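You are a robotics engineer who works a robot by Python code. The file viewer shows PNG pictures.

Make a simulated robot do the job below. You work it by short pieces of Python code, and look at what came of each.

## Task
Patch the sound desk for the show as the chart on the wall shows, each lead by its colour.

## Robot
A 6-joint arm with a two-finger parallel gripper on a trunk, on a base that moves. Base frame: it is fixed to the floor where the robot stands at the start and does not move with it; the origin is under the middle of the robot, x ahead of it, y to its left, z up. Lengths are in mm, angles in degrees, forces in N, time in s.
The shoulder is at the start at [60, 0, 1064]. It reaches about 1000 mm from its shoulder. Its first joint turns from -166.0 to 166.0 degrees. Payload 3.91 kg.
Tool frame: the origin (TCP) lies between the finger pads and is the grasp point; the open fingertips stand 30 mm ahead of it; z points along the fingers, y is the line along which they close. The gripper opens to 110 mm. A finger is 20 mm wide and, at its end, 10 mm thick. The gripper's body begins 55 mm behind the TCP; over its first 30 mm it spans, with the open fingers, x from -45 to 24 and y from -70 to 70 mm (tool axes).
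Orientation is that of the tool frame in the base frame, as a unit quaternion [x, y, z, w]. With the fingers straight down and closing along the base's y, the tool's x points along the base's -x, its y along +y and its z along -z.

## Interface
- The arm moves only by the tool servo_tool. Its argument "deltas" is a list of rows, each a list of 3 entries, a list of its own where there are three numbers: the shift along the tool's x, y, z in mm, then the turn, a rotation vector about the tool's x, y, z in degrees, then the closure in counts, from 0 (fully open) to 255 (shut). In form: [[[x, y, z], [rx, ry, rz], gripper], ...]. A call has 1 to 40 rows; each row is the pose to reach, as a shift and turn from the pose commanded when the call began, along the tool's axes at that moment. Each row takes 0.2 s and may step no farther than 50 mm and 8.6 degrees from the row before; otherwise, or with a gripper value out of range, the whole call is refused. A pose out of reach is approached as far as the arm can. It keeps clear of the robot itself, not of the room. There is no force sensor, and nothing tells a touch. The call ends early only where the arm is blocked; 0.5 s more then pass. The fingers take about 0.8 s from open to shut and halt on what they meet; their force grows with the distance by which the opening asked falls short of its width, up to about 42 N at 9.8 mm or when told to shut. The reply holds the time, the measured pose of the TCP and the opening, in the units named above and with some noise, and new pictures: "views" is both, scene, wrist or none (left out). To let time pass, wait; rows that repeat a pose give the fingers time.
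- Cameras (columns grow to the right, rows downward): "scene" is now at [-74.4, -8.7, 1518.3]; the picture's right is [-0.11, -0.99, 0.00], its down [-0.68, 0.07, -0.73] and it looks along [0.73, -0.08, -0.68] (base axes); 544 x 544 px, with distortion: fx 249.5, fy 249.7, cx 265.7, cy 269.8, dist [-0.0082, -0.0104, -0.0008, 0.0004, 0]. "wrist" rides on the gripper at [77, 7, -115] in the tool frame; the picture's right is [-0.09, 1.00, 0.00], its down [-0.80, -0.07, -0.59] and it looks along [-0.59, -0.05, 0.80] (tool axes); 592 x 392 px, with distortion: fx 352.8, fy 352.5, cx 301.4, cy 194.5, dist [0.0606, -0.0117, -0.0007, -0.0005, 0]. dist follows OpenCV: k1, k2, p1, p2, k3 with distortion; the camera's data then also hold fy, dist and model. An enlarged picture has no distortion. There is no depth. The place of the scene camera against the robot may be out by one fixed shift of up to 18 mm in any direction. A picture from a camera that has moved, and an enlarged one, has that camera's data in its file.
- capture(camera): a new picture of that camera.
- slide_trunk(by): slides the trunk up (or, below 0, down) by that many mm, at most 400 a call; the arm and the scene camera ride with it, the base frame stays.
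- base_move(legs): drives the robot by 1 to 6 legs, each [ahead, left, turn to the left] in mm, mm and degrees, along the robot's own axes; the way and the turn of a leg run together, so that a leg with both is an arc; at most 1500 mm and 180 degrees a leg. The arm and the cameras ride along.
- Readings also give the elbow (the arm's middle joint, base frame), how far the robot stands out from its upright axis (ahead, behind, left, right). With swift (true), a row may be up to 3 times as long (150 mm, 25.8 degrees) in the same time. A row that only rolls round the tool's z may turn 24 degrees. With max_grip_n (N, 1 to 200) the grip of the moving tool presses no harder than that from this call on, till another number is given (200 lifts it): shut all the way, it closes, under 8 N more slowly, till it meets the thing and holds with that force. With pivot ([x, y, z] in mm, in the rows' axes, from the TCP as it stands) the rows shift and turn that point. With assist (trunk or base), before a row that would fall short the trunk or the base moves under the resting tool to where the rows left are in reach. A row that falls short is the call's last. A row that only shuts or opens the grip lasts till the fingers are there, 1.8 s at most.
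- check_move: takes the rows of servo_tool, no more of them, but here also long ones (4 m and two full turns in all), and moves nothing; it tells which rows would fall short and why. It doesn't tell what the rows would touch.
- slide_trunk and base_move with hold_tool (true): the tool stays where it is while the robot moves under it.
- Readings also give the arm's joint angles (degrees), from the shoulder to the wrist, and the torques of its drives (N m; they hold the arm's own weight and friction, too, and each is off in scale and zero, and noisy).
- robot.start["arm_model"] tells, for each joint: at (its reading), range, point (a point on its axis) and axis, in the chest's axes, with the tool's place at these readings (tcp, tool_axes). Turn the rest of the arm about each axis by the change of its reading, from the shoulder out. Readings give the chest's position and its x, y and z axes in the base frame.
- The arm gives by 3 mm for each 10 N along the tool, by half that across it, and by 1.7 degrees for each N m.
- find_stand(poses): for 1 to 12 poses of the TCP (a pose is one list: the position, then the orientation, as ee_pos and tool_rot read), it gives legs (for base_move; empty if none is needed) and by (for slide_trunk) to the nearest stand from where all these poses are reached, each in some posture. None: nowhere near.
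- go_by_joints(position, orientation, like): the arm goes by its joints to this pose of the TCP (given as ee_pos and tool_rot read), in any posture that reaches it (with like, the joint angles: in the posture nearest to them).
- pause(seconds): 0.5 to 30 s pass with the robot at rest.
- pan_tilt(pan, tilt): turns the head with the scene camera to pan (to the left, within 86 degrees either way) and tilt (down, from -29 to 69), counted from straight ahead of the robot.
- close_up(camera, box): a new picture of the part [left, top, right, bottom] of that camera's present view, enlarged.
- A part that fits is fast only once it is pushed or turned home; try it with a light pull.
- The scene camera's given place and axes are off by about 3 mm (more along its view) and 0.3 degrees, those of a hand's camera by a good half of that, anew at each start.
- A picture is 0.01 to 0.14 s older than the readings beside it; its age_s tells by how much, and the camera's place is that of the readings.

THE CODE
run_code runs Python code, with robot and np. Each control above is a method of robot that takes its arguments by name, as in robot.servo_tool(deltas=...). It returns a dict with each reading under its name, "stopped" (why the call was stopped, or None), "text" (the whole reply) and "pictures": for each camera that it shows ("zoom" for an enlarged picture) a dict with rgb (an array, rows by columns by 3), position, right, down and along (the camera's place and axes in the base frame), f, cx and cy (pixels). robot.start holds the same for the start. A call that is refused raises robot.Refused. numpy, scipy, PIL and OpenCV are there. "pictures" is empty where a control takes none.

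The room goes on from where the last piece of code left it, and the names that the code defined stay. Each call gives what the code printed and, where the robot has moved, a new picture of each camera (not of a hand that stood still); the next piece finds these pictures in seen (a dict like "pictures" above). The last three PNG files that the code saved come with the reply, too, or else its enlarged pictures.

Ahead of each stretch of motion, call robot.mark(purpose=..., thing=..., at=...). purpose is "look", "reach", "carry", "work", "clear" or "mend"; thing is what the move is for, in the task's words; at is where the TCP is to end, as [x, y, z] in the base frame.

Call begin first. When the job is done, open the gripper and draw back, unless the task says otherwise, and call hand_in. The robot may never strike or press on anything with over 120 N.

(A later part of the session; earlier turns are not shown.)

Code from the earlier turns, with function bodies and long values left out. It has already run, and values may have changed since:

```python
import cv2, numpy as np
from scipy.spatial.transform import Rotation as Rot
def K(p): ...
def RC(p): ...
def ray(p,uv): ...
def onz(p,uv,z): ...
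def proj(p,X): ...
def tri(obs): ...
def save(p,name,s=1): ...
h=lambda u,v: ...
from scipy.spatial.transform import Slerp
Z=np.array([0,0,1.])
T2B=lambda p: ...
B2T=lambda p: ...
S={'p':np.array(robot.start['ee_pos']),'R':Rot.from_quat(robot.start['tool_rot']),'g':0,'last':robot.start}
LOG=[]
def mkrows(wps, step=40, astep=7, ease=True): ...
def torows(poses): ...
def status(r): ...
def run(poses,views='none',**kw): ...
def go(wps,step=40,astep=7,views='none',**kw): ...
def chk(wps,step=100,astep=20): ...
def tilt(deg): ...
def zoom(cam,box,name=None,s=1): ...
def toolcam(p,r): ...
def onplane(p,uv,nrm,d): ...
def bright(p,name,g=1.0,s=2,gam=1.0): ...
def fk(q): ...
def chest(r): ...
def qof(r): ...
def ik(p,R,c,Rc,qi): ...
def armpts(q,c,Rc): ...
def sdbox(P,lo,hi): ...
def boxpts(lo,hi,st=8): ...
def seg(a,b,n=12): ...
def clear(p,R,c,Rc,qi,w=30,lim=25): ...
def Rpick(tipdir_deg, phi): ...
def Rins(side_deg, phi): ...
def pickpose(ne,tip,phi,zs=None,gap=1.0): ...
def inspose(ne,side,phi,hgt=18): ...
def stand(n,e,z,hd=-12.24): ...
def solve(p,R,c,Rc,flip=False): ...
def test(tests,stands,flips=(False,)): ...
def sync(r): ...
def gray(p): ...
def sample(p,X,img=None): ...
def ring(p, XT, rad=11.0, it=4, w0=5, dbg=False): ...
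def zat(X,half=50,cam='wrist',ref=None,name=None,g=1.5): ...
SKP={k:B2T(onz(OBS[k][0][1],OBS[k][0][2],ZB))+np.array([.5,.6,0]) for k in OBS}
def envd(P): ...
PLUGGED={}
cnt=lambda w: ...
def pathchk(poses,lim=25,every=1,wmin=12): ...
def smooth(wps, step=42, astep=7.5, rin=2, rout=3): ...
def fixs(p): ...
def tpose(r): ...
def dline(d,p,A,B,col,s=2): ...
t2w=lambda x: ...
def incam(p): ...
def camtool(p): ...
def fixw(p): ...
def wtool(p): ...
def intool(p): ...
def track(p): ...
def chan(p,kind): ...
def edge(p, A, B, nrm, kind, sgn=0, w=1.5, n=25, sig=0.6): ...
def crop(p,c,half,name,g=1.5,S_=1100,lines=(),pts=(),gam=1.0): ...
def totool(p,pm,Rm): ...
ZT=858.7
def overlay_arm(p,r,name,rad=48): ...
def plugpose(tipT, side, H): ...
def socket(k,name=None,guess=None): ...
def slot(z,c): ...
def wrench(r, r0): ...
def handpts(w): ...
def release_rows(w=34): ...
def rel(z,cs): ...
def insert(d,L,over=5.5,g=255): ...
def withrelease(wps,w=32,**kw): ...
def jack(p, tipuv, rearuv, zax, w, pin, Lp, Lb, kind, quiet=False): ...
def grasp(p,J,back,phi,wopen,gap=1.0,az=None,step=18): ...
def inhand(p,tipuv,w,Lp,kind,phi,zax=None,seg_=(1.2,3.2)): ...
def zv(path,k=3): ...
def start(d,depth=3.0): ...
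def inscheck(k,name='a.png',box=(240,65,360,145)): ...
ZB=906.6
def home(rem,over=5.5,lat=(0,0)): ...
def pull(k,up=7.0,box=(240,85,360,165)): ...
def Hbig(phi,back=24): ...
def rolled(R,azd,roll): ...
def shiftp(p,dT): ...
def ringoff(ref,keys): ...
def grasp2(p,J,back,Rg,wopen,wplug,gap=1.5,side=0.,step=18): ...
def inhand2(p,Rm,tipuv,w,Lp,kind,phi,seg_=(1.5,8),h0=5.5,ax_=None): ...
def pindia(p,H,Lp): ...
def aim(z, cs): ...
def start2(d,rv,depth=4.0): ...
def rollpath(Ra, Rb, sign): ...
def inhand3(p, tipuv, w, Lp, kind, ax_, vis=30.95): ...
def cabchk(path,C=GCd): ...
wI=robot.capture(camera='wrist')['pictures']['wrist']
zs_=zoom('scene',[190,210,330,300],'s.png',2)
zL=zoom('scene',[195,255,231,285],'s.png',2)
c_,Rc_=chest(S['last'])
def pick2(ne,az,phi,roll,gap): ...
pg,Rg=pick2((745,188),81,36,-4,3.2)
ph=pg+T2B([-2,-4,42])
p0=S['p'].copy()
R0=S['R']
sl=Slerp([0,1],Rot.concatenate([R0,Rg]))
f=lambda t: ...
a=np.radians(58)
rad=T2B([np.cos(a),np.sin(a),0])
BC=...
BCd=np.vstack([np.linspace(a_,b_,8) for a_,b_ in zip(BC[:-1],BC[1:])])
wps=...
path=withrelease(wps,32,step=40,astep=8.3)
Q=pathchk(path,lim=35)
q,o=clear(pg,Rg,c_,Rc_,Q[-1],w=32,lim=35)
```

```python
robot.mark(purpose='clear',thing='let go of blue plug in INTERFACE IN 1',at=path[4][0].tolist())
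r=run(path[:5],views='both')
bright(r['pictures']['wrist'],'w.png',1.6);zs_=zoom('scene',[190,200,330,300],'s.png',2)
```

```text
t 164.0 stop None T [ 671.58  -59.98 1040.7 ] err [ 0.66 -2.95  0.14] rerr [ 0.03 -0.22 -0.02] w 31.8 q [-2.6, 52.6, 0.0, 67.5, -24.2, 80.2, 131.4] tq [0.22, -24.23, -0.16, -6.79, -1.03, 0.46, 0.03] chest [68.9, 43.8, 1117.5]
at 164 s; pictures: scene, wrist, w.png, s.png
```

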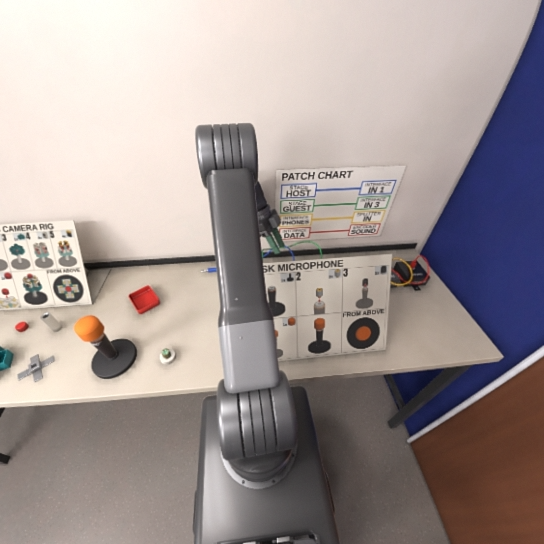

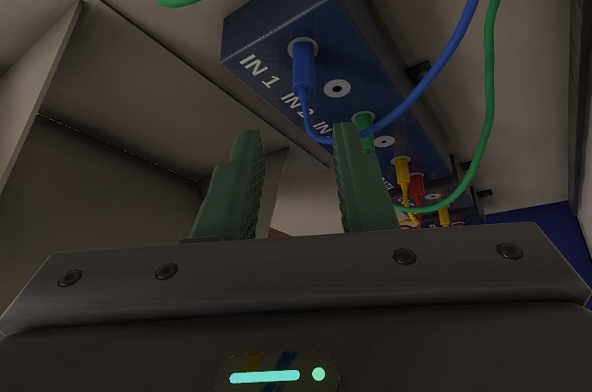

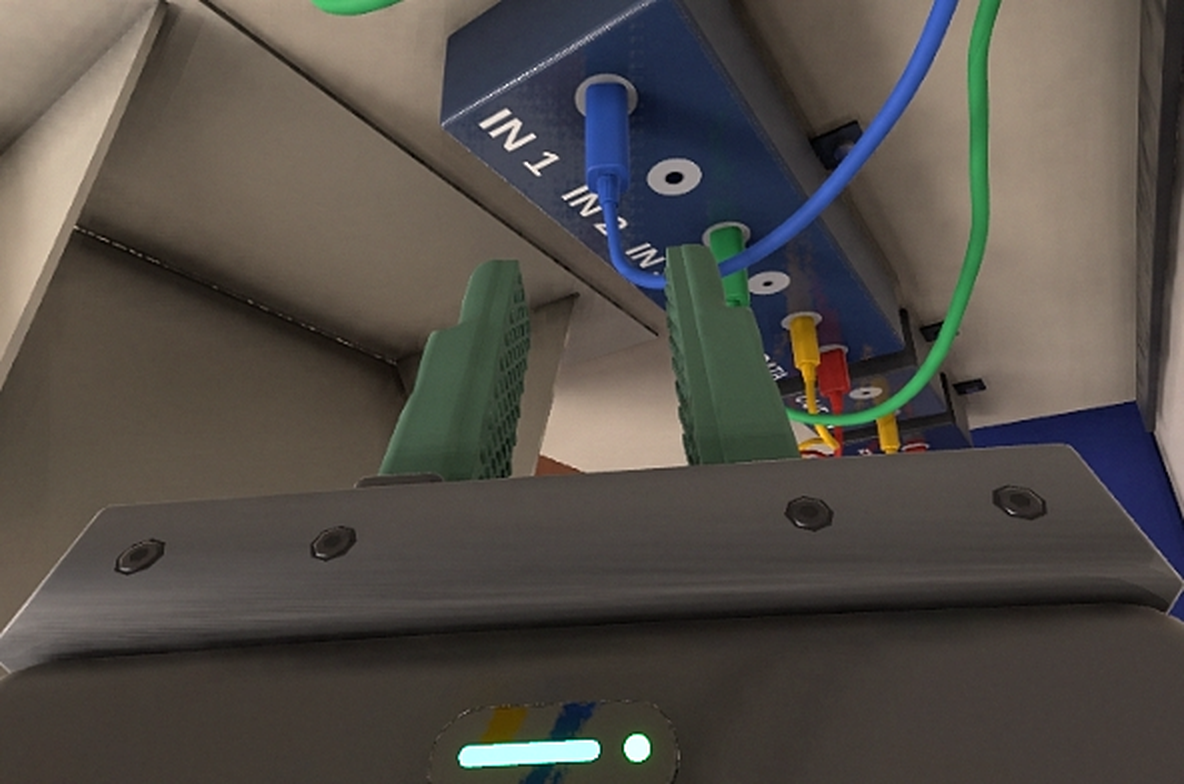

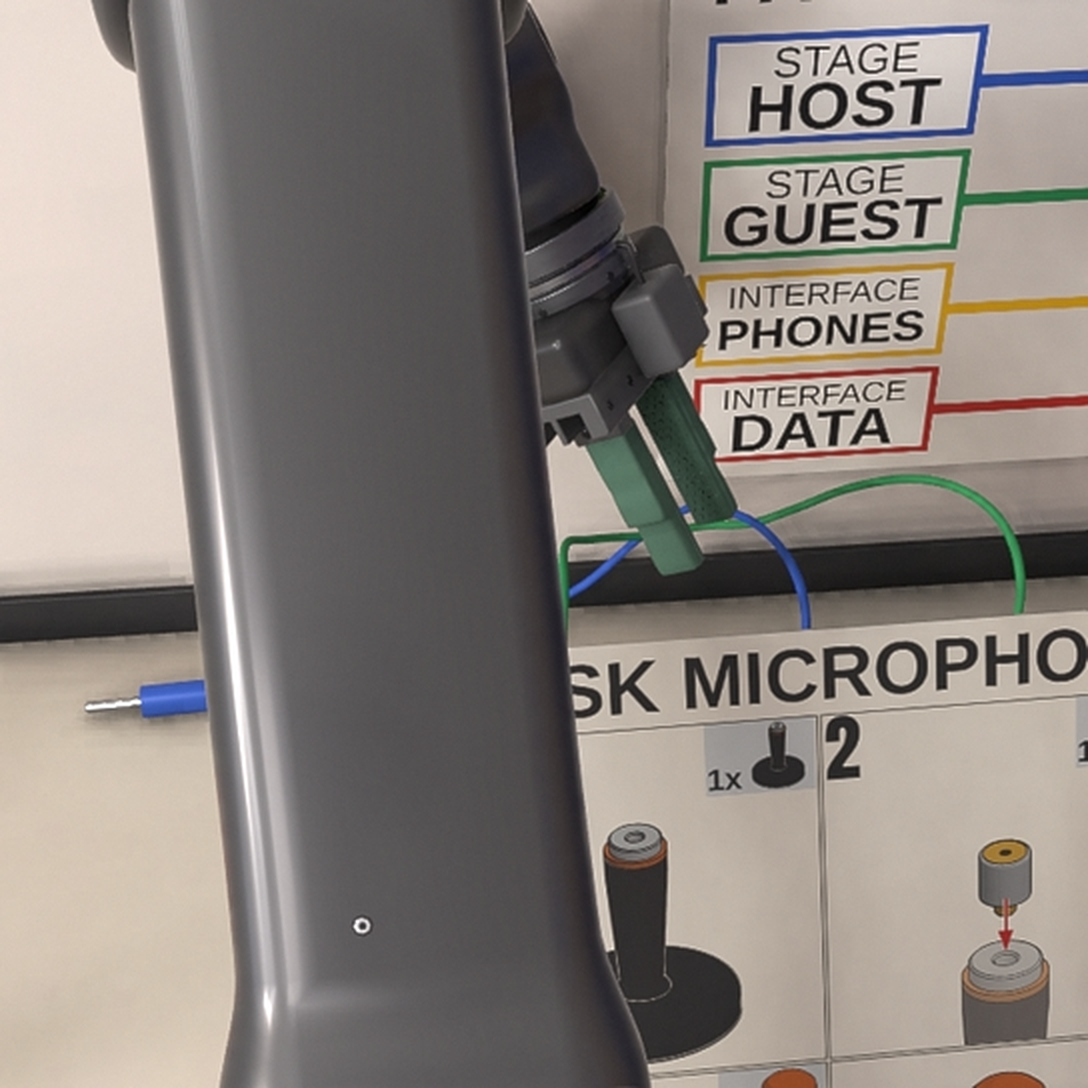

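```python
robot.mark(purpose='reach',thing='blue lead, second plug',at=ph.tolist())
r=run(path[5:],views='wrist')
wb=robot.capture(camera='wrist')['pictures']['wrist'];bright(wb,'w.png',1.5)
zb=zat(T2B([744,207,ZT+7.5]),105,name='a.png')
```

```text
t 166.7 stop None T [739.15 172.42 933.5 ] err [-0.28 -2.48 -0.47] rerr [-0.17 -0.04  0.12] w 31.8 q [-4.3, 59.3, 0.0, 64.5, 44.7, 52.5, 74.8] tq [-0.16, -25.71, 0.25, -6.67, -0.1, 0.2, 0.0] chest [69.1, 43.9, 1117.6]
at 167 s; pictures: scene, wrist, w.png, a.png
```

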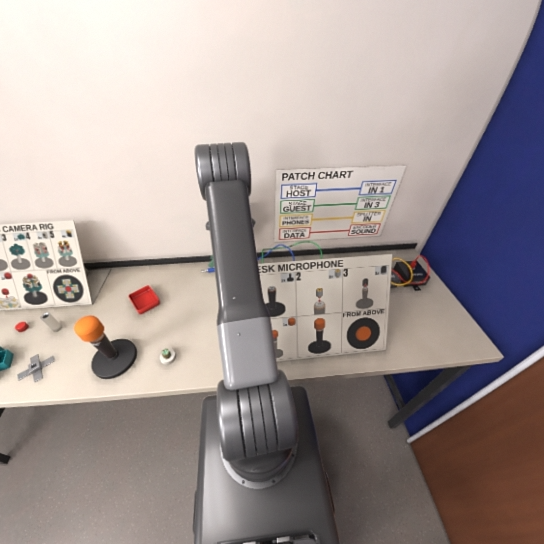

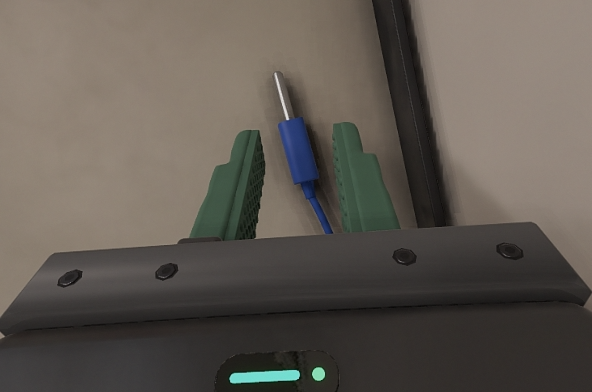

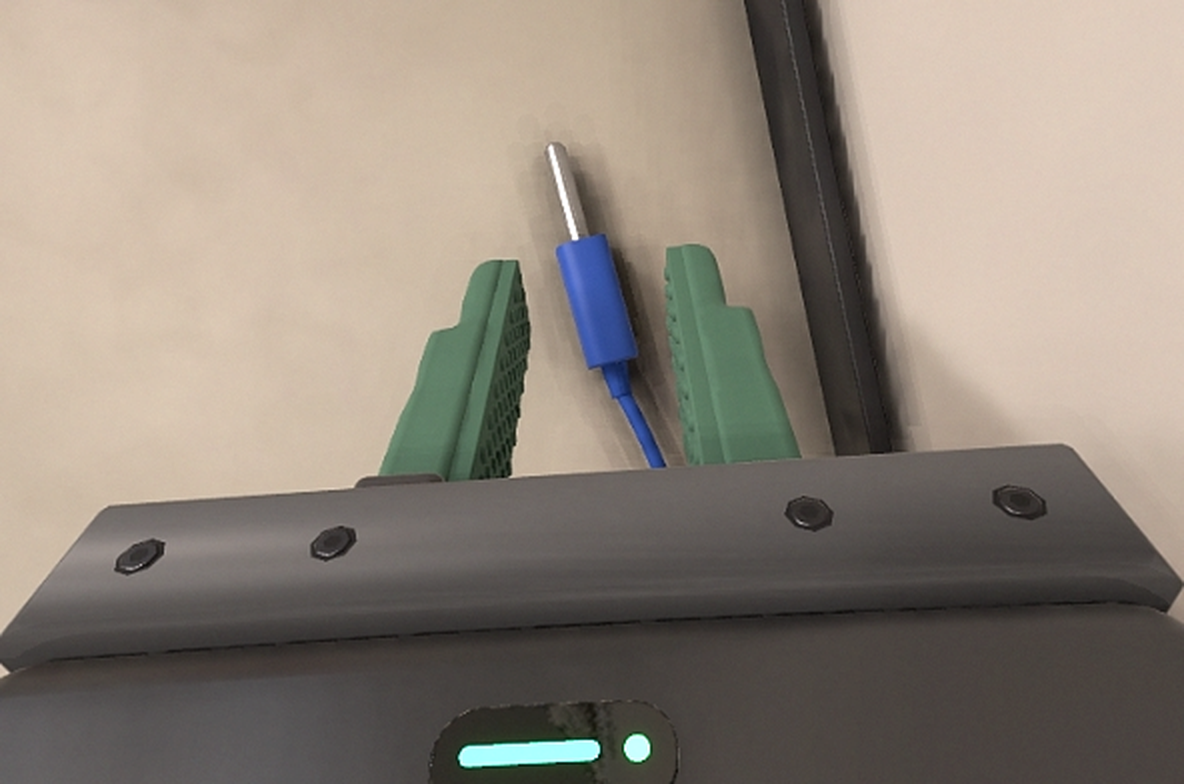

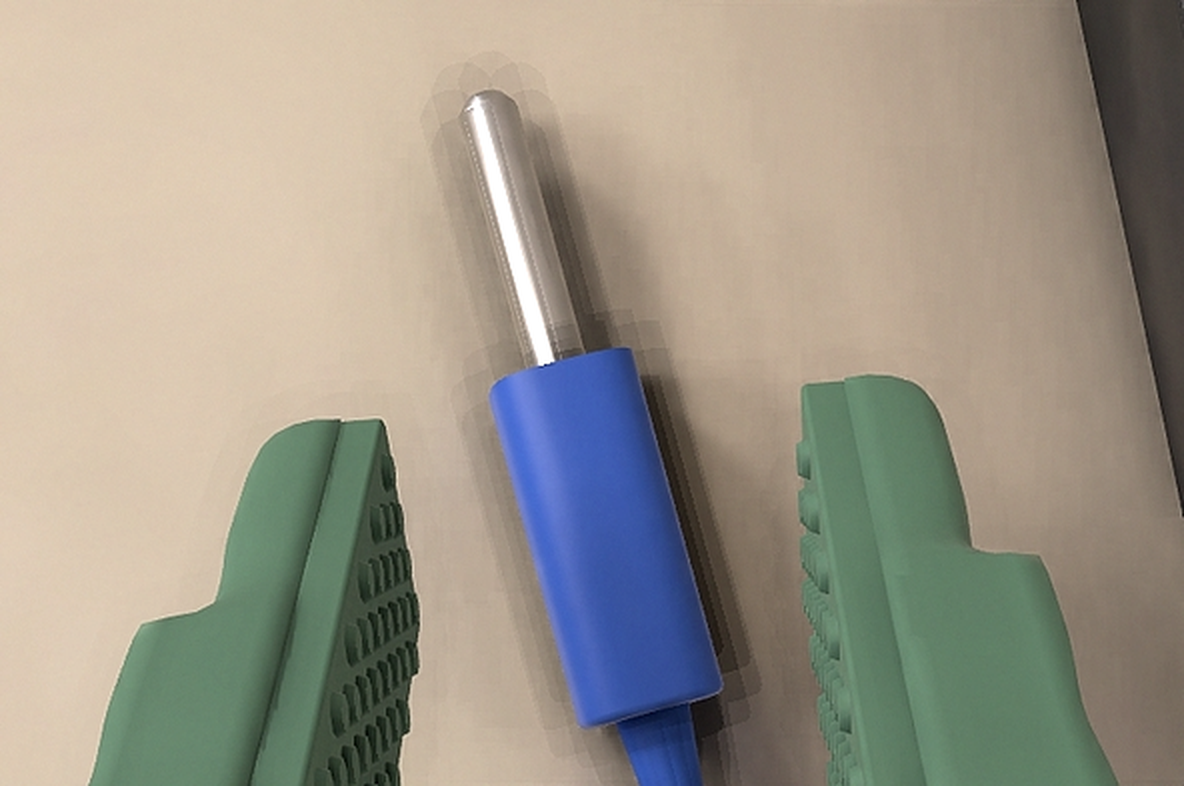

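```python
zbf=fixw(zb)
J=jack(zbf,h(487,90),h(655,712),ZT+7.5,15,6.35,30,37,'blue')
print('rail foot',[B2T(onz(fixw(wb),h(*uv),ZT)).round(1) for uv in[(744,5),(833,450)]])
zsL=fixs(zs_)
print('tip by two cameras',(lambda t:(B2T(t[0]),t[1]))(tri([(zbf,h(487,92)),(fixs(zL),h(221,570))])))
print('front by two cameras',(lambda t:(B2T(t[0]),t[1]))(tri([(zbf,h(562,368)),(fixs(zL),h(412,551))])))
print('rear by two cameras',(lambda t:(B2T(t[0]),t[1]))(tri([(zbf,h(655,708)),(fixs(zL),h(648,530))])))
path=grasp2(zbf,J,23,Rg,32,15,gap=3.2);Q=pathchk(path,lim=35)
for uv in[(627,400),(658,465)]: print(B2T(onz(fixw(wb),h(*uv),ZT+7)).round(1))
```

```text
tip [741.78 240.49 866.2 ] front [743.1  210.12 866.2 ] az 92.48 w 15.42 pinlen 30.40 bodylen 37.44 pin 6.39
rail foot [array([807.3, 270.1, 858.7]), array([804.8, 133.1, 858.7])]
tip by two cameras (array([742.39, 240.68, 866.5 ]), [0.44, 0.44])
front by two cameras (array([743.56, 211.21, 866.57]), [0.54, 0.54])
rear by two cameras (array([745.06, 174.7 , 866.14]), [0.6, 0.6])
delta [  2.14   4.97 -41.86]
6 rows {'body-wall': (16.0, 3), 'fore-wall': (23.0, 3), 'finger-wall': (33.0, 3), 'finger-table': (1.5, 3), 'body-stage': (34.4, 3)}
 qend [-5. 64. 63. 47. 50. 72.] min [-5. 60. 63. 45. 50. 72.] max [-5. 64. 64. 47. 52. 75.] maxstep [0. 2. 0. 1. 1. 1.] min|q5| 50.0
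[746.3 162.4 865.7]
[751.  141.5 865.7]
at 167 s; pictures: none, as the robot has not moved
```

```python
_,Rg=pick2((745,188),83,36,-4,3.2)
path=grasp2(zbf,J,23,Rg,32,15,gap=3.2);Q=pathchk(path,lim=35)
robot.mark(purpose='reach',thing='blue lead, second plug',at=path[-1][0].tolist())
r=run(path,views='wrist')
zb1=zoom('wrist',[210,40,390,160]);bright(zb1,'a.png',1.6)
pmG,RmG=track(zb1);print('corner',B2T(pmG+RmG.apply([-10,0,30])))
```

```text
delta [  2.14   4.97 -41.86]
6 rows {'body-wall': (15.0, 3), 'fore-wall': (19.1, 3), 'finger-wall': (32.8, 3), 'finger-table': (1.5, 3), 'wrist-wall': (34.1, 3), 'body-stage': (34.8, 3)}
 qend [-5. 64. 63. 46. 51. 71.] min [-5. 60. 63. 45. 51. 71.] max [-5. 64. 64. 46. 52. 74.] maxstep [0. 2. 1. 1. 0. 2.] min|q5| 51.0
t 168.5 stop None T [741.55 177.86 891.4 ] err [-0.34 -1.9  -0.71] rerr [-0.2   0.28  0.12] w 13.7 q [-4.4, 64.1, 0.0, 62.4, 45.7, 51.9, 71.2] tq [0.14, -26.76, -0.35, -6.07, 0.0, 0.16, 0.03] chest [69.3, 44.0, 1117.5]
cam-tool err [-2.98 -3.91  0.02] [-0.24  0.29  0.24]
corner [741.97 184.96 862.01]
at 169 s; pictures: scene, wrist, a.png
```

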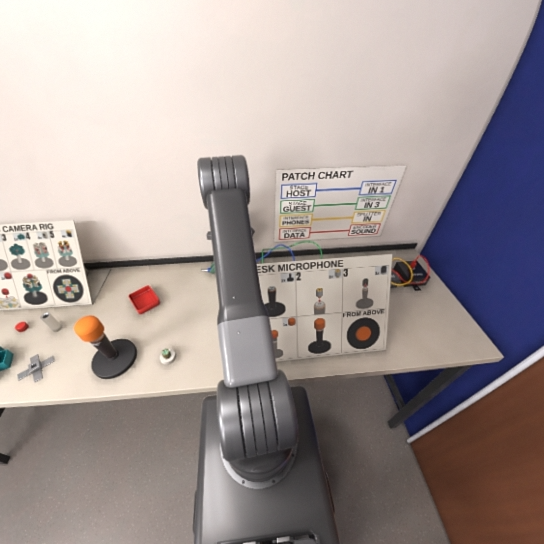

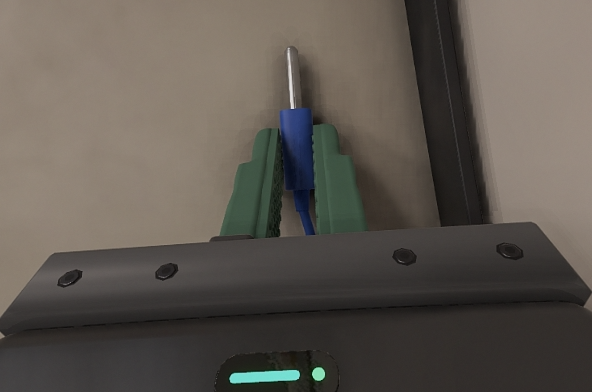

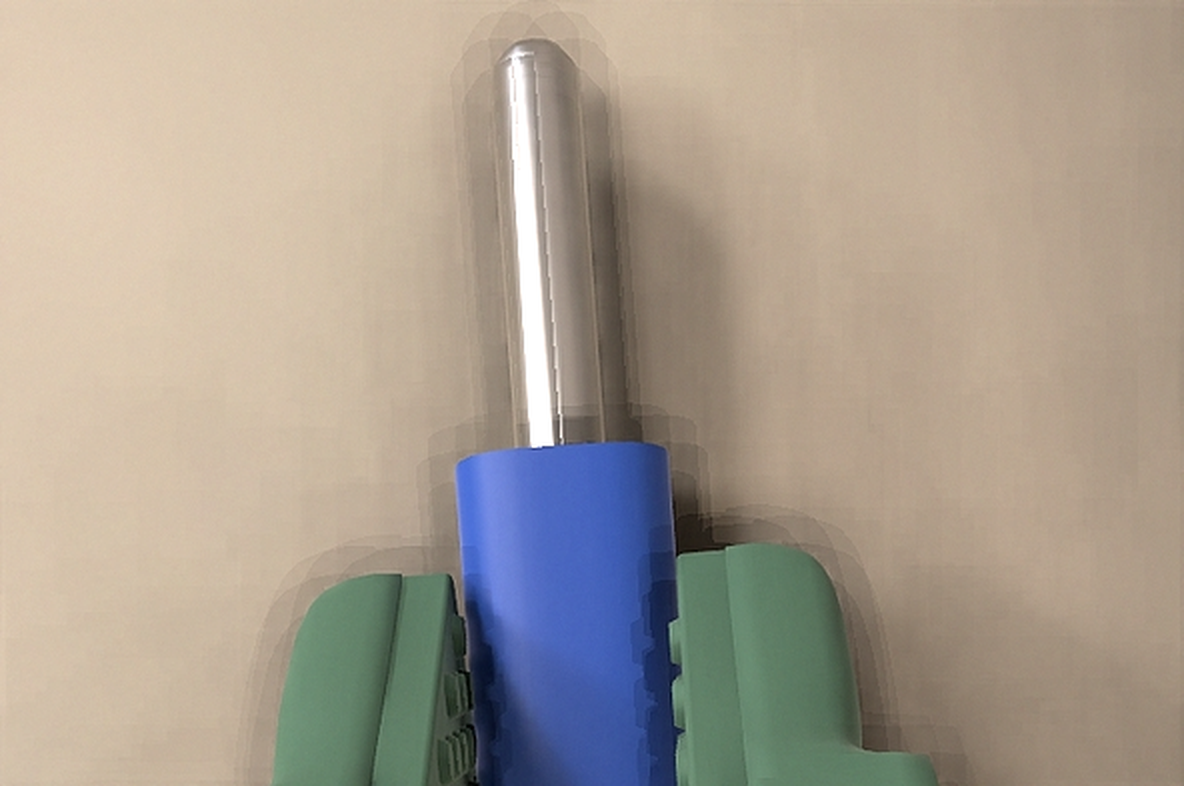

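```python
H=inhand2(zb1,RmG,h(536,38),15,30,'blue',36);ax1=H['ax'].copy()
H=inhand3(zb1,h(536,38),15,30,'blue',ax1,vis=30.78);print(H)
pe,Re=plugpose([SKP['HOST'][0],SKP['HOST'][1],ZB+10],86,H);print(B2T(pe))
R0=S['R'];sl=Slerp([0,1],Rot.concatenate([R0,Re]));f=lambda t:sl([t])[0]
wps=[(T2B([732,176,935]),f(.03),255),(T2B([700,160,1000]),f(.35),255),(T2B([658,112,1022]),f(.8),255),(pe+T2B([1,5,18]),f(.98),255),(pe,Re,255)]
path=smooth(wps,step=36,astep=7.5);Q=pathchk(path,lim=35);cabchk(path)
print([B2T(p+R.apply(H['tip'])).round(0).tolist() for p,R,g in path[::2]])
```

```text
W 15.000 h above corner 3.97 vislen 30.70 front [11.77  0.01 40.77] tipvis [36.69  0.23 58.7 ] pitch 35.73 yaw 0.42 spread 0.032 0.011
W 15.040 h 3.53 L 30.78 front [11.6  -0.01 41.18] yaw 0.41 0.03 0.01
{'tip': array([35.95,  0.21, 58.7 ]), 'ax': array([0.81, 0.01, 0.58]), 'front': array([11.6 , -0.01, 41.18])}
[640.55  77.78 980.06]
16 rows {'finger-table': (13.6, 0), 'body-wall': (17.3, 0), 'fore-wall': (22.4, 0)}
 qend [-24.  59.  83. -47.  77. 145.] min [-24.  48.  63. -47.  51.  73.] max [ -5.  63.  83.  45.  78. 145.] maxstep [ 3.  4.  2. 10.  4.  9.] min|q5| 51.0
[('b', 78), ('b', 82), ('b', 102), ('b', 119), ('b', 132), ('b', 146), ('f', 153), ('f', 141), ('f', 129), ('f', 116), ('f', 104), ('f', 91), ('f', 74), ('f', 61), ('f', 53), ('f', 51)]
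[[749.0, 241.0, 877.0], [735.0, 232.0, 917.0], [718.0, 214.0, 939.0], [700.0, 189.0, 946.0], [682.0, 158.0, 949.0], [665.0, 121.0, 953.0], [647.0, 79.0, 947.0], [639.0, 54.0, 925.0]]
at 169 s; pictures: none, as the robot has not moved
```

```python
robot.mark(purpose='carry',thing='blue lead, second plug to STAGE HOST',at=pe.tolist())
r=run(path,views='wrist')
wb=robot.capture(camera='wrist')['pictures']['wrist'];bright(wb,'w.png',1.5)
zb2=zoom('wrist',[210,40,390,160]);bright(zb2,'a.png',2)
zs_=zoom('scene',[200,200,340,300],'s.png',2)
```

```text
t 172.1 stop None T [640.9   74.37 979.6 ] err [ 0.35 -3.42 -0.46] rerr [-0.08  0.1   0.27] w 13.5 q [-23.3, 58.9, 0.0, 82.8, -47.9, 76.9, 145.2] tq [-0.06, -24.32, -0.09, -4.74, -0.76, 0.82, -0.03] chest [67.1, 44.4, 1117.9]
at 172 s; pictures: scene, wrist, w.png, a.png, s.png
```

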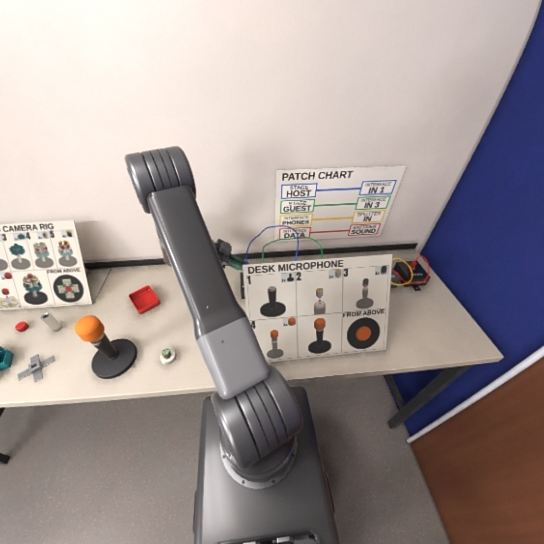

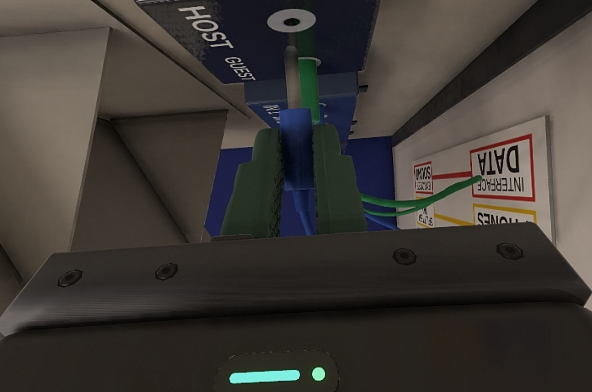

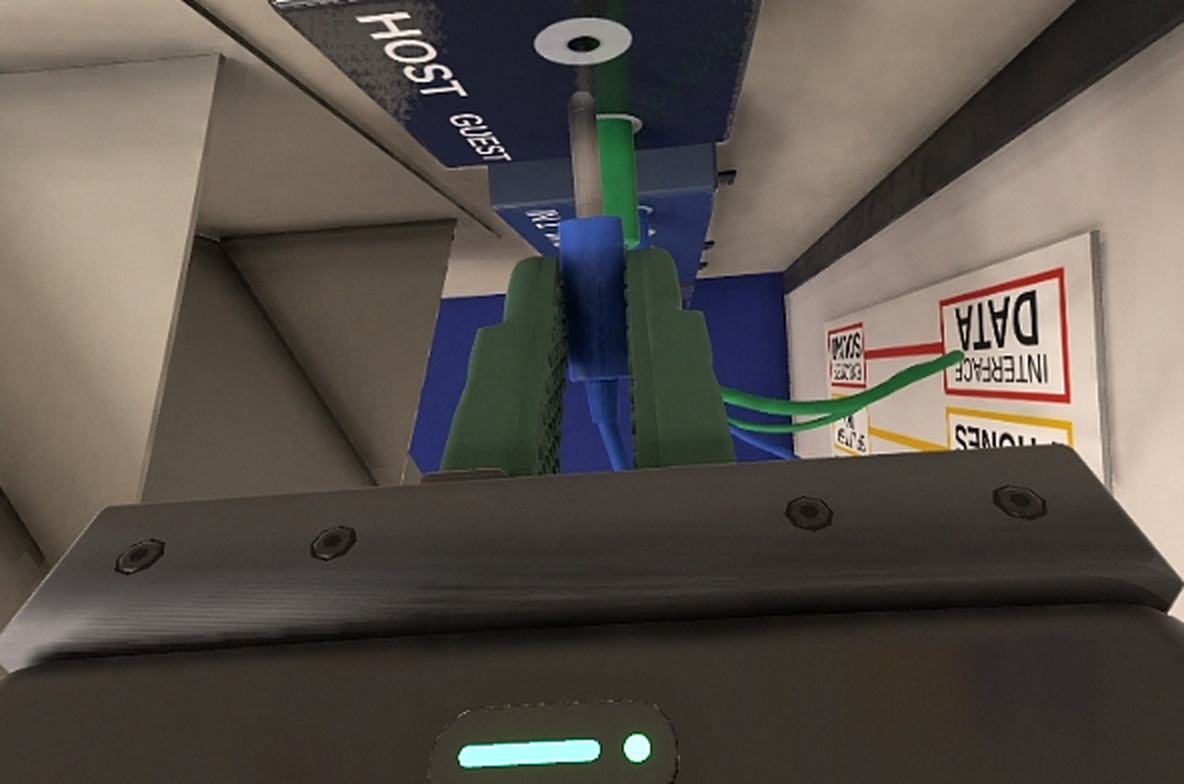

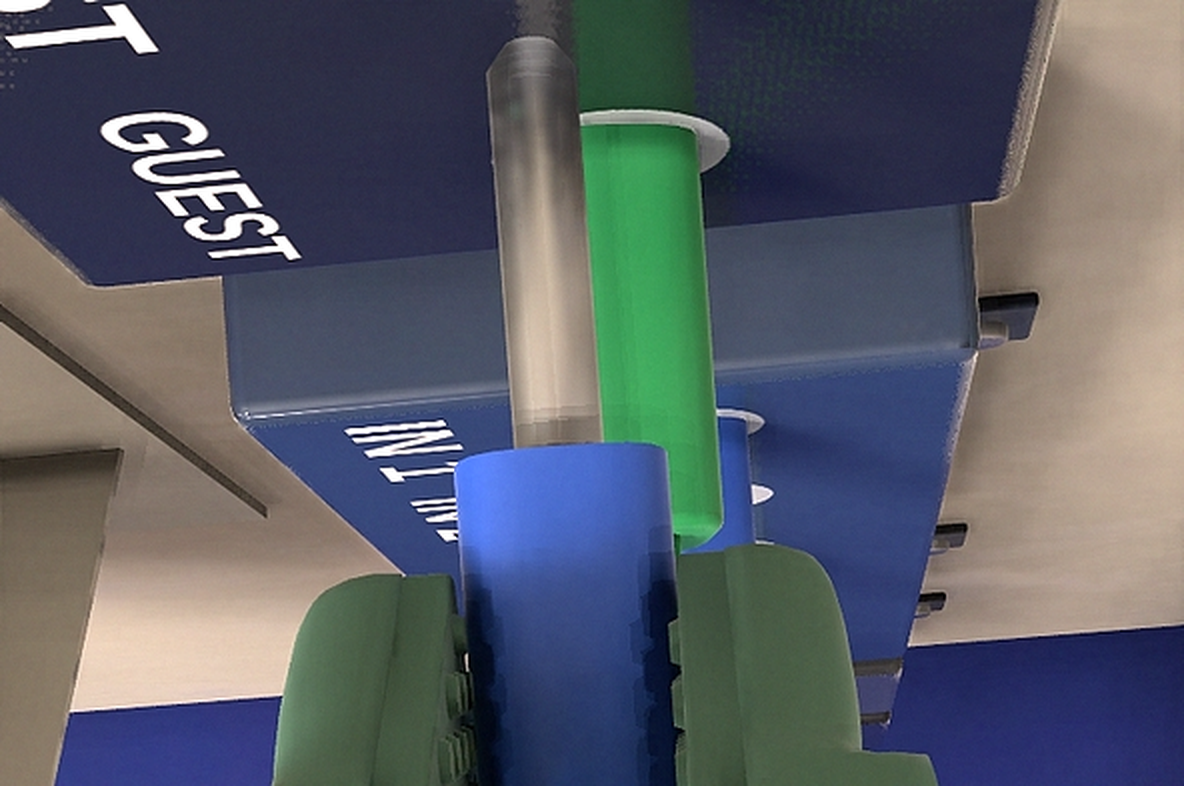

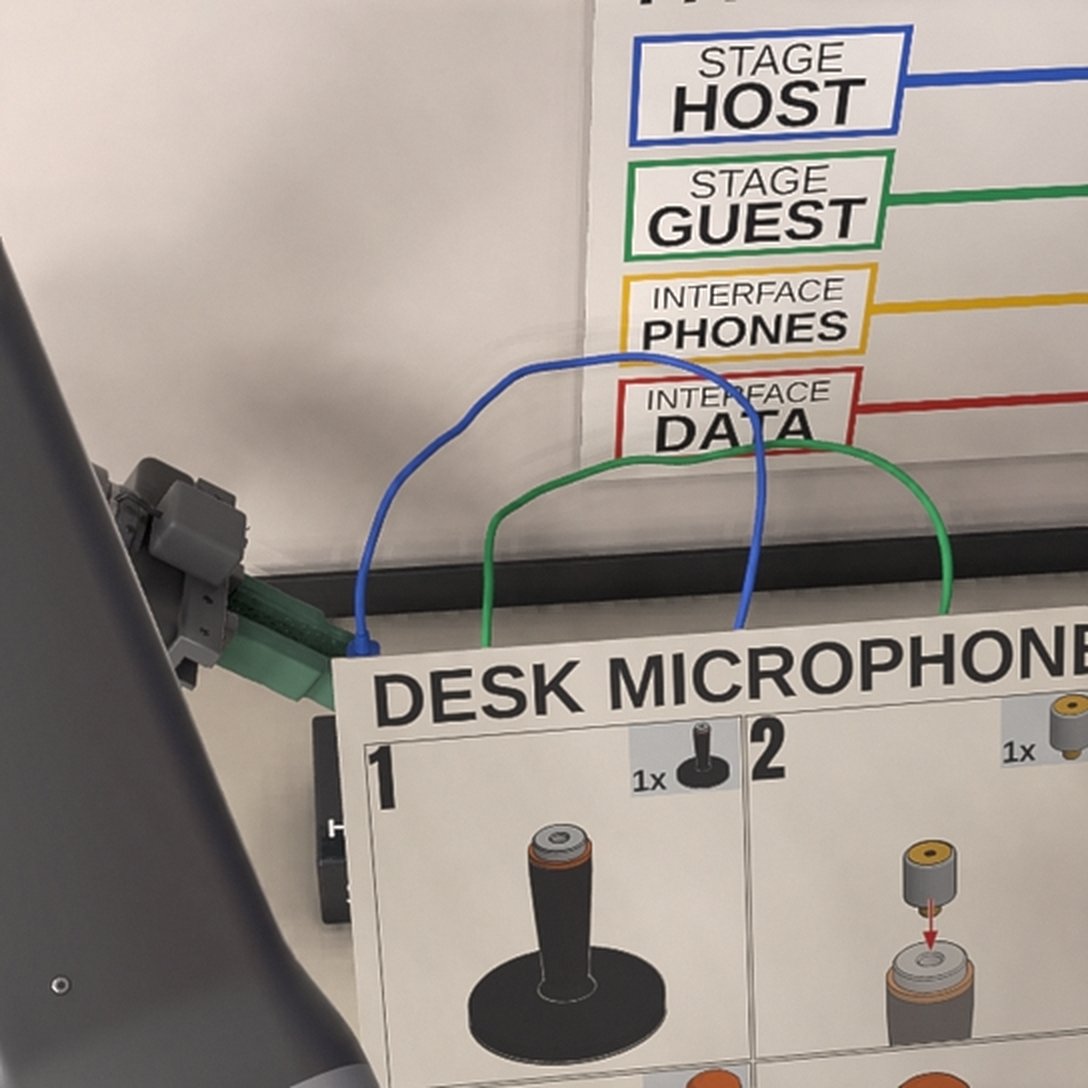

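```python
H=inhand3(zb2,h(530,37),15,30,'blue',ax1,vis=30.78);print(H)
z,c,cs=socket('HOST',name='a.png');rfree=LOG[-1]
d,rv=aim(z,cs)
z,c,cs=socket('HOST');d2,rv2=aim(z,cs)
```

```text
W 14.820 h 4.22 L 30.78 front [11.86 -0.1  40.53] yaw -0.14 0.06 0.3
{'tip': array([36.21, -0.17, 58.05]), 'ax': array([ 0.81, -0.  ,  0.58]), 'front': array([11.86, -0.1 , 40.53])}
HOST on plane [639.45  49.8  906.6 ] rad 11.130 rms 0.047 n 180 by size [639.51  50.39 906.88]
delta [  1.39   1.81 -10.73] turn [ 0.12 -0.52  0.  ]
HOST on plane [639.45  49.8  906.6 ] rad 11.130 rms 0.047 n 180 by size [639.51  50.4  906.88]
delta [  1.39   1.82 -10.72] turn [ 0.12 -0.52  0.  ]
at 172 s; pictures: a.png
```

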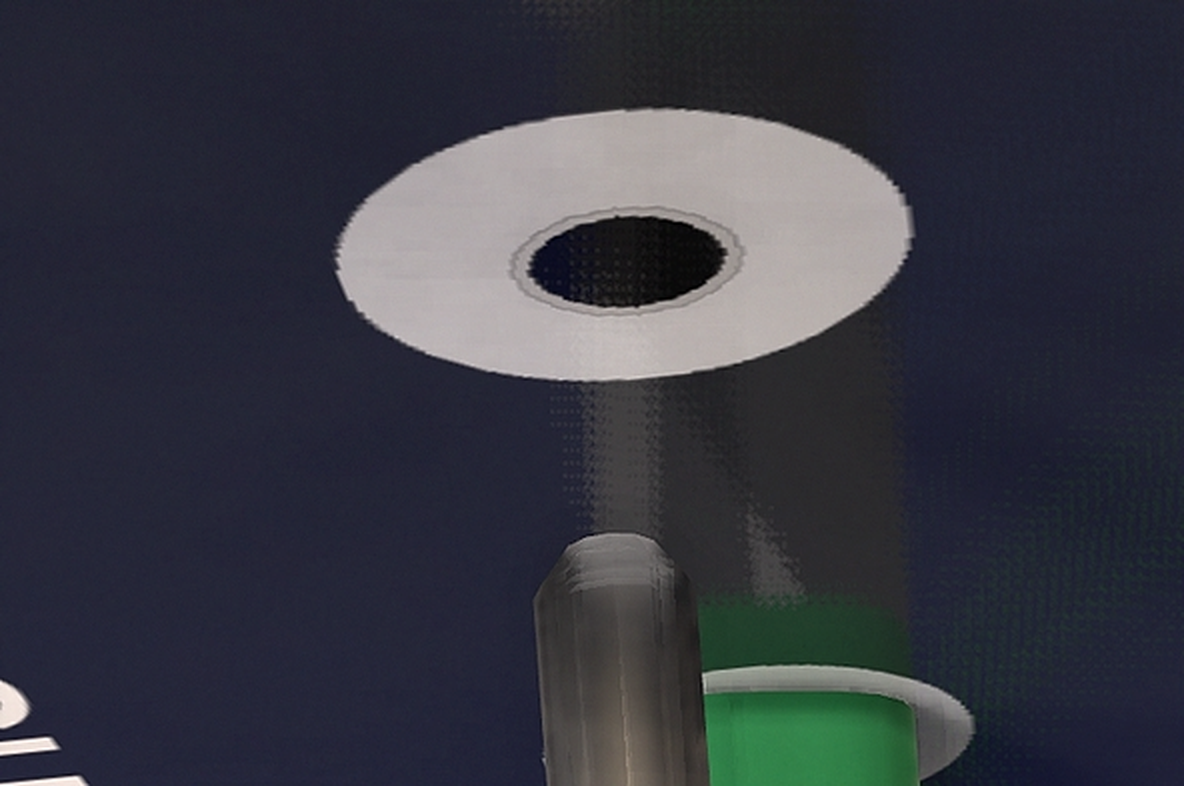

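```python
robot.mark(purpose='carry',thing='blue lead, second plug into STAGE HOST',at=(S['p']+T2B([d[0],d[1],d[2]-4.5])).tolist())
r=start2(d,rv,4.5);inscheck('HOST',box=(235,20,355,100))
```

```text
t 173.6 stop None T [640.81  76.7  965.4 ] err [-0.56 -2.77  0.49] rerr [-0.42  0.06  0.32] w 13.5 q [-23.5, 60.6, 0.0, 82.7, -48.5, 75.9, 146.9] tq [-0.33, -23.74, -0.62, -4.12, -0.4, 0.55, 0.01] chest [67.1, 44.1, 1117.8]
HOST on plane [638.96  51.49 906.6 ] rad 10.952 rms 0.052 n 162 by size [638.72  49.44 905.84]
cam-tool err [-0.96 -4.58 -0.54] [-0.51  0.04  0.36]
ring(by size) - tip [0.05 0.85 4.6 ] force [ 1.56 -0.46  0.79]
at 174 s; pictures: scene, wrist, a.png
```

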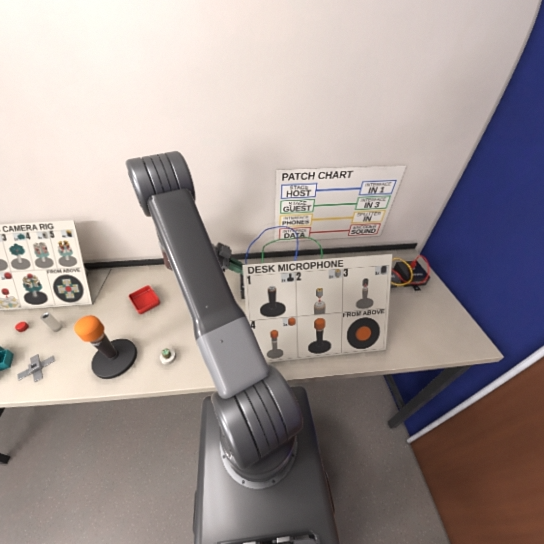

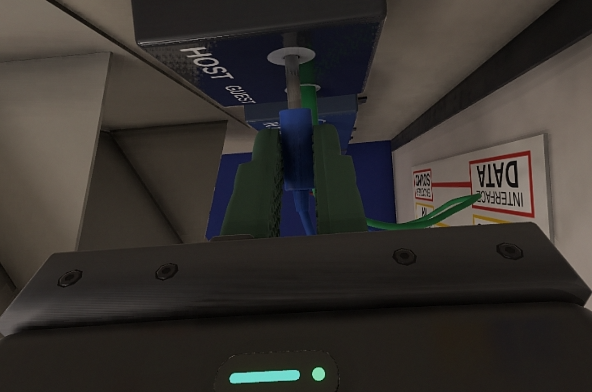

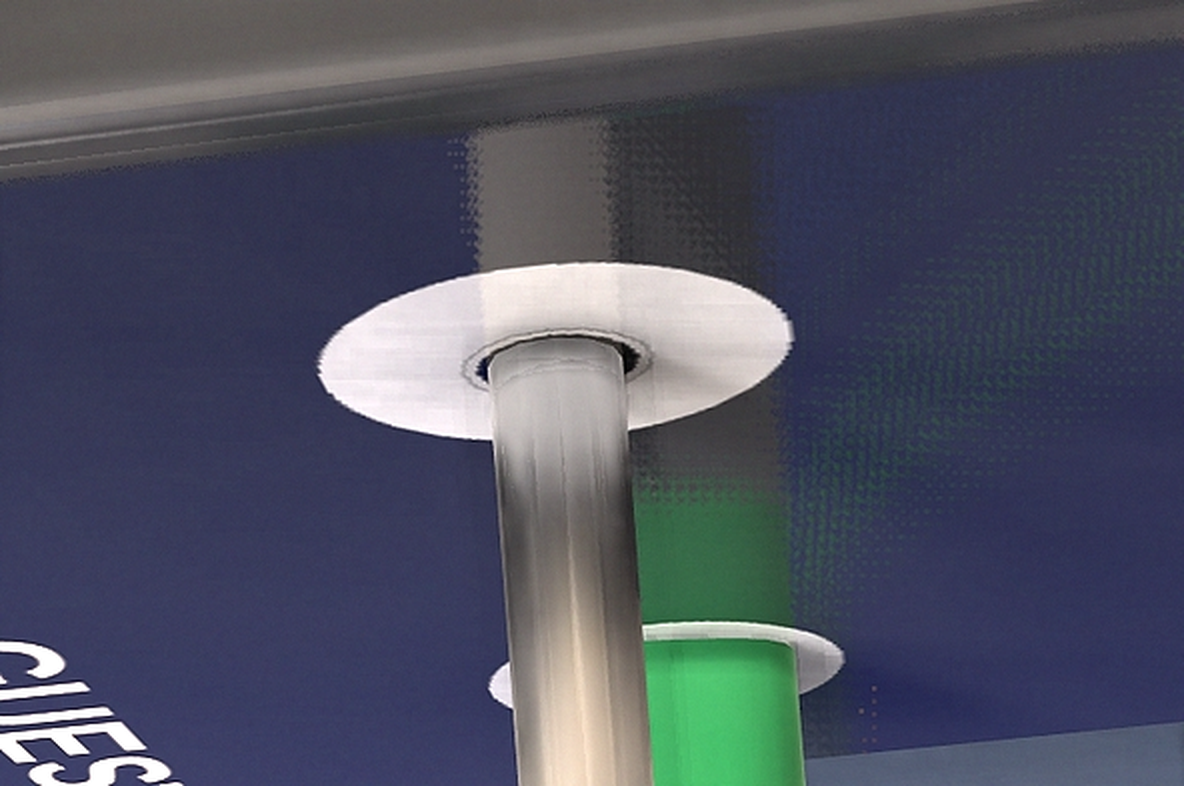

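```python
robot.mark(purpose='work',thing='press blue plug home in STAGE HOST',at=(S['p']-Z*31).tolist())
r=home(25.4,5.5,lat=(0,.2));inscheck('HOST',box=(240,65,360,145))
```

```text
t 175.4 stop None T [641.77  77.93 939.7 ] err [ 0.4  -1.74  5.69] rerr [-1.05  0.22  0.28] w 13.5 q [-23.5, 63.8, 0.0, 81.8, -49.2, 75.0, 148.9] tq [-1.99, -15.81, -0.37, -2.83, 1.32, -2.55, 0.11] chest [67.5, 45.7, 1118.6]
HOST on plane [639.33  53.97 906.6 ] rad 10.899 rms 0.058 n 135 by size [639.    51.13 906.02]
cam-tool err [-0.63 -3.13  4.56] [-1.2   0.1   0.26]
ring(by size) - tip [ 0.11  1.66 30.25] force [ 0.77 -3.66 17.65]
at 175 s; pictures: scene, wrist, a.png
```

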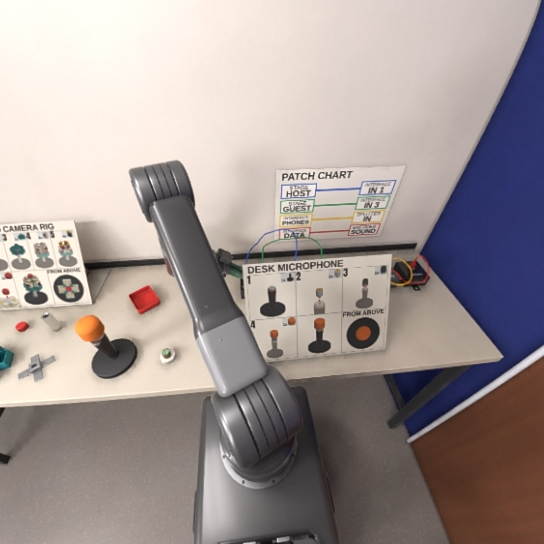

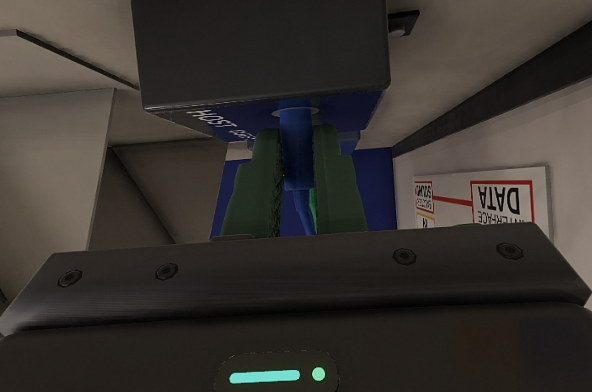

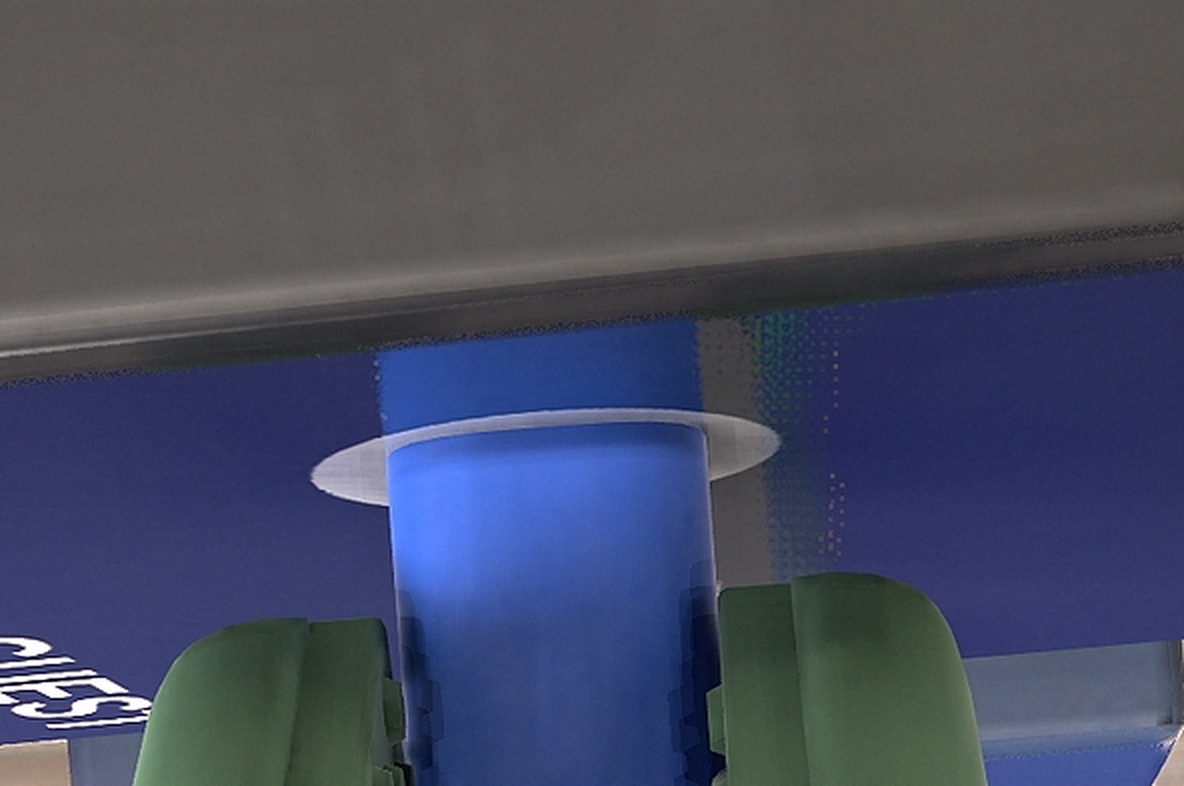

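```python
robot.mark(purpose='work',thing='light pull on blue plug in STAGE HOST',at=(S['p']+Z*7.0).tolist())
pull('HOST',7.0,box=(240,65,360,145));PLUGGED['HOST']=(SKP['HOST'],52)
```

```text
t 176.1 stop None T [641.77  77.42 939.9 ] err [ 0.41 -2.25 -1.11] rerr [-0.57  0.26  0.32] w 13.5 q [-23.4, 63.3, 0.0, 82.2, -48.9, 74.5, 148.6] tq [-0.68, -25.76, -0.18, -4.28, -0.83, 0.91, -0.09] chest [68.4, 45.1, 1118.7]
HOST on plane [638.66  52.84 906.6 ] rad 10.955 rms 0.066 n 135 by size [638.42  50.83 906.16]
cam-tool err [-1.09 -3.39 -1.87] [-0.48  0.14  0.26]
ring(by size) - tip [ 0.04  0.83 30.16] force [ 2.92 -1.08 -3.77]
at 176 s; pictures: scene, wrist, a.png
```

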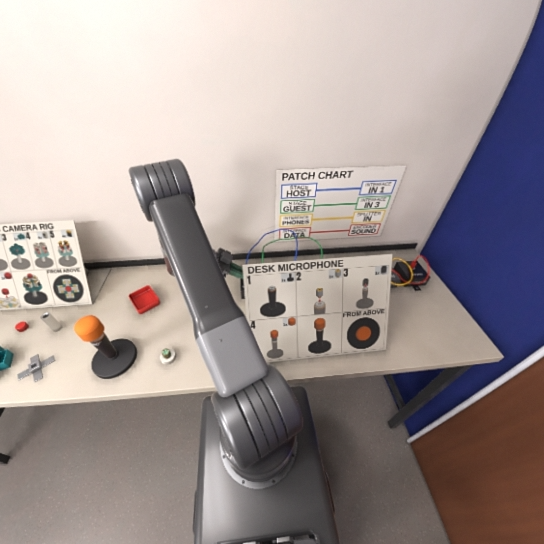

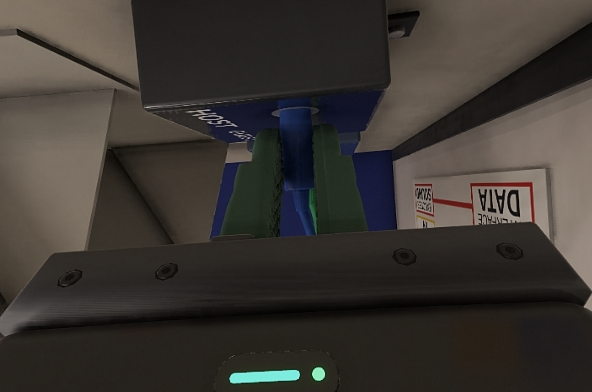

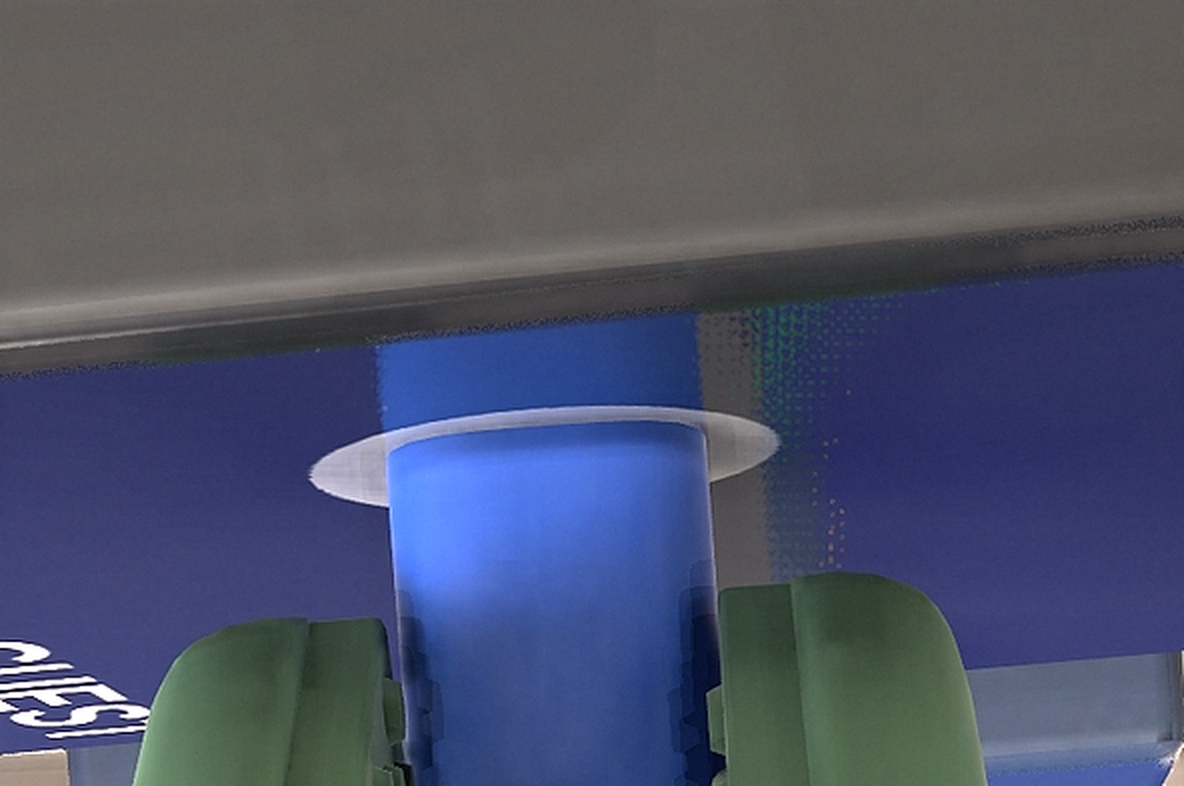

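```python
p0=S['p'].copy();R0=S['R'];Rf=Rins(97,42);pf=T2B([595,190,1070])
wps=[(p0-R0.apply([0,0,40])+Z*10,R0,cnt(34)),(pf,Rf,0)]
path=withrelease(wps,32,step=36,astep=7.5);Q=pathchk(path,lim=60)
c_,Rc_=chest(S['last']);ok=all(v>25 for k,v in clear(pf,Rf,c_,Rc_,Q[-1],w=110,lim=60)[1].items());print(ok)
if ok:
    robot.mark(purpose='clear',thing='let go of blue plug in STAGE HOST and draw back',at=pf.tolist())
    r=run(path,views='both');bright(r['pictures']['wrist'],'w.png',1.6)
    zat(T2B([636,-30,925]),110,name='a.png',g=1.8);zat(T2B([632,-380,925]),55,name='b.png',g=1.8)
```

```text
9 rows {'finger-table': (56.6, 0), 'finger-stage': (8.7, 0), 'finger-plugGUEST': (44.0, 0), 'finger-plugHOST': (4.7, 1), 'cam-table': (58.5, 0)}
 qend [-37.  46.  86. -41.  80. 139.] min [-37.  46.  80. -48.  75. 139.] max [-24.  63.  86. -41.  80. 148.] maxstep [2. 4. 2. 1. 2. 2.] min|q5| 75.0
True
t 179.0 stop None T [ 595.23  189.6  1068.9 ] err [ 0.23 -0.4  -1.1 ] rerr [-0.13 -0.13  0.15] w 109.7 q [-36.7, 45.9, 0.0, 86.2, -41.2, 79.8, 139.2] tq [0.61, -20.99, -0.38, -5.05, -1.02, 0.66, -0.02] chest [67.5, 45.9, 1117.9]
at 179 s; pictures: scene, wrist, w.png, a.png, b.png
```

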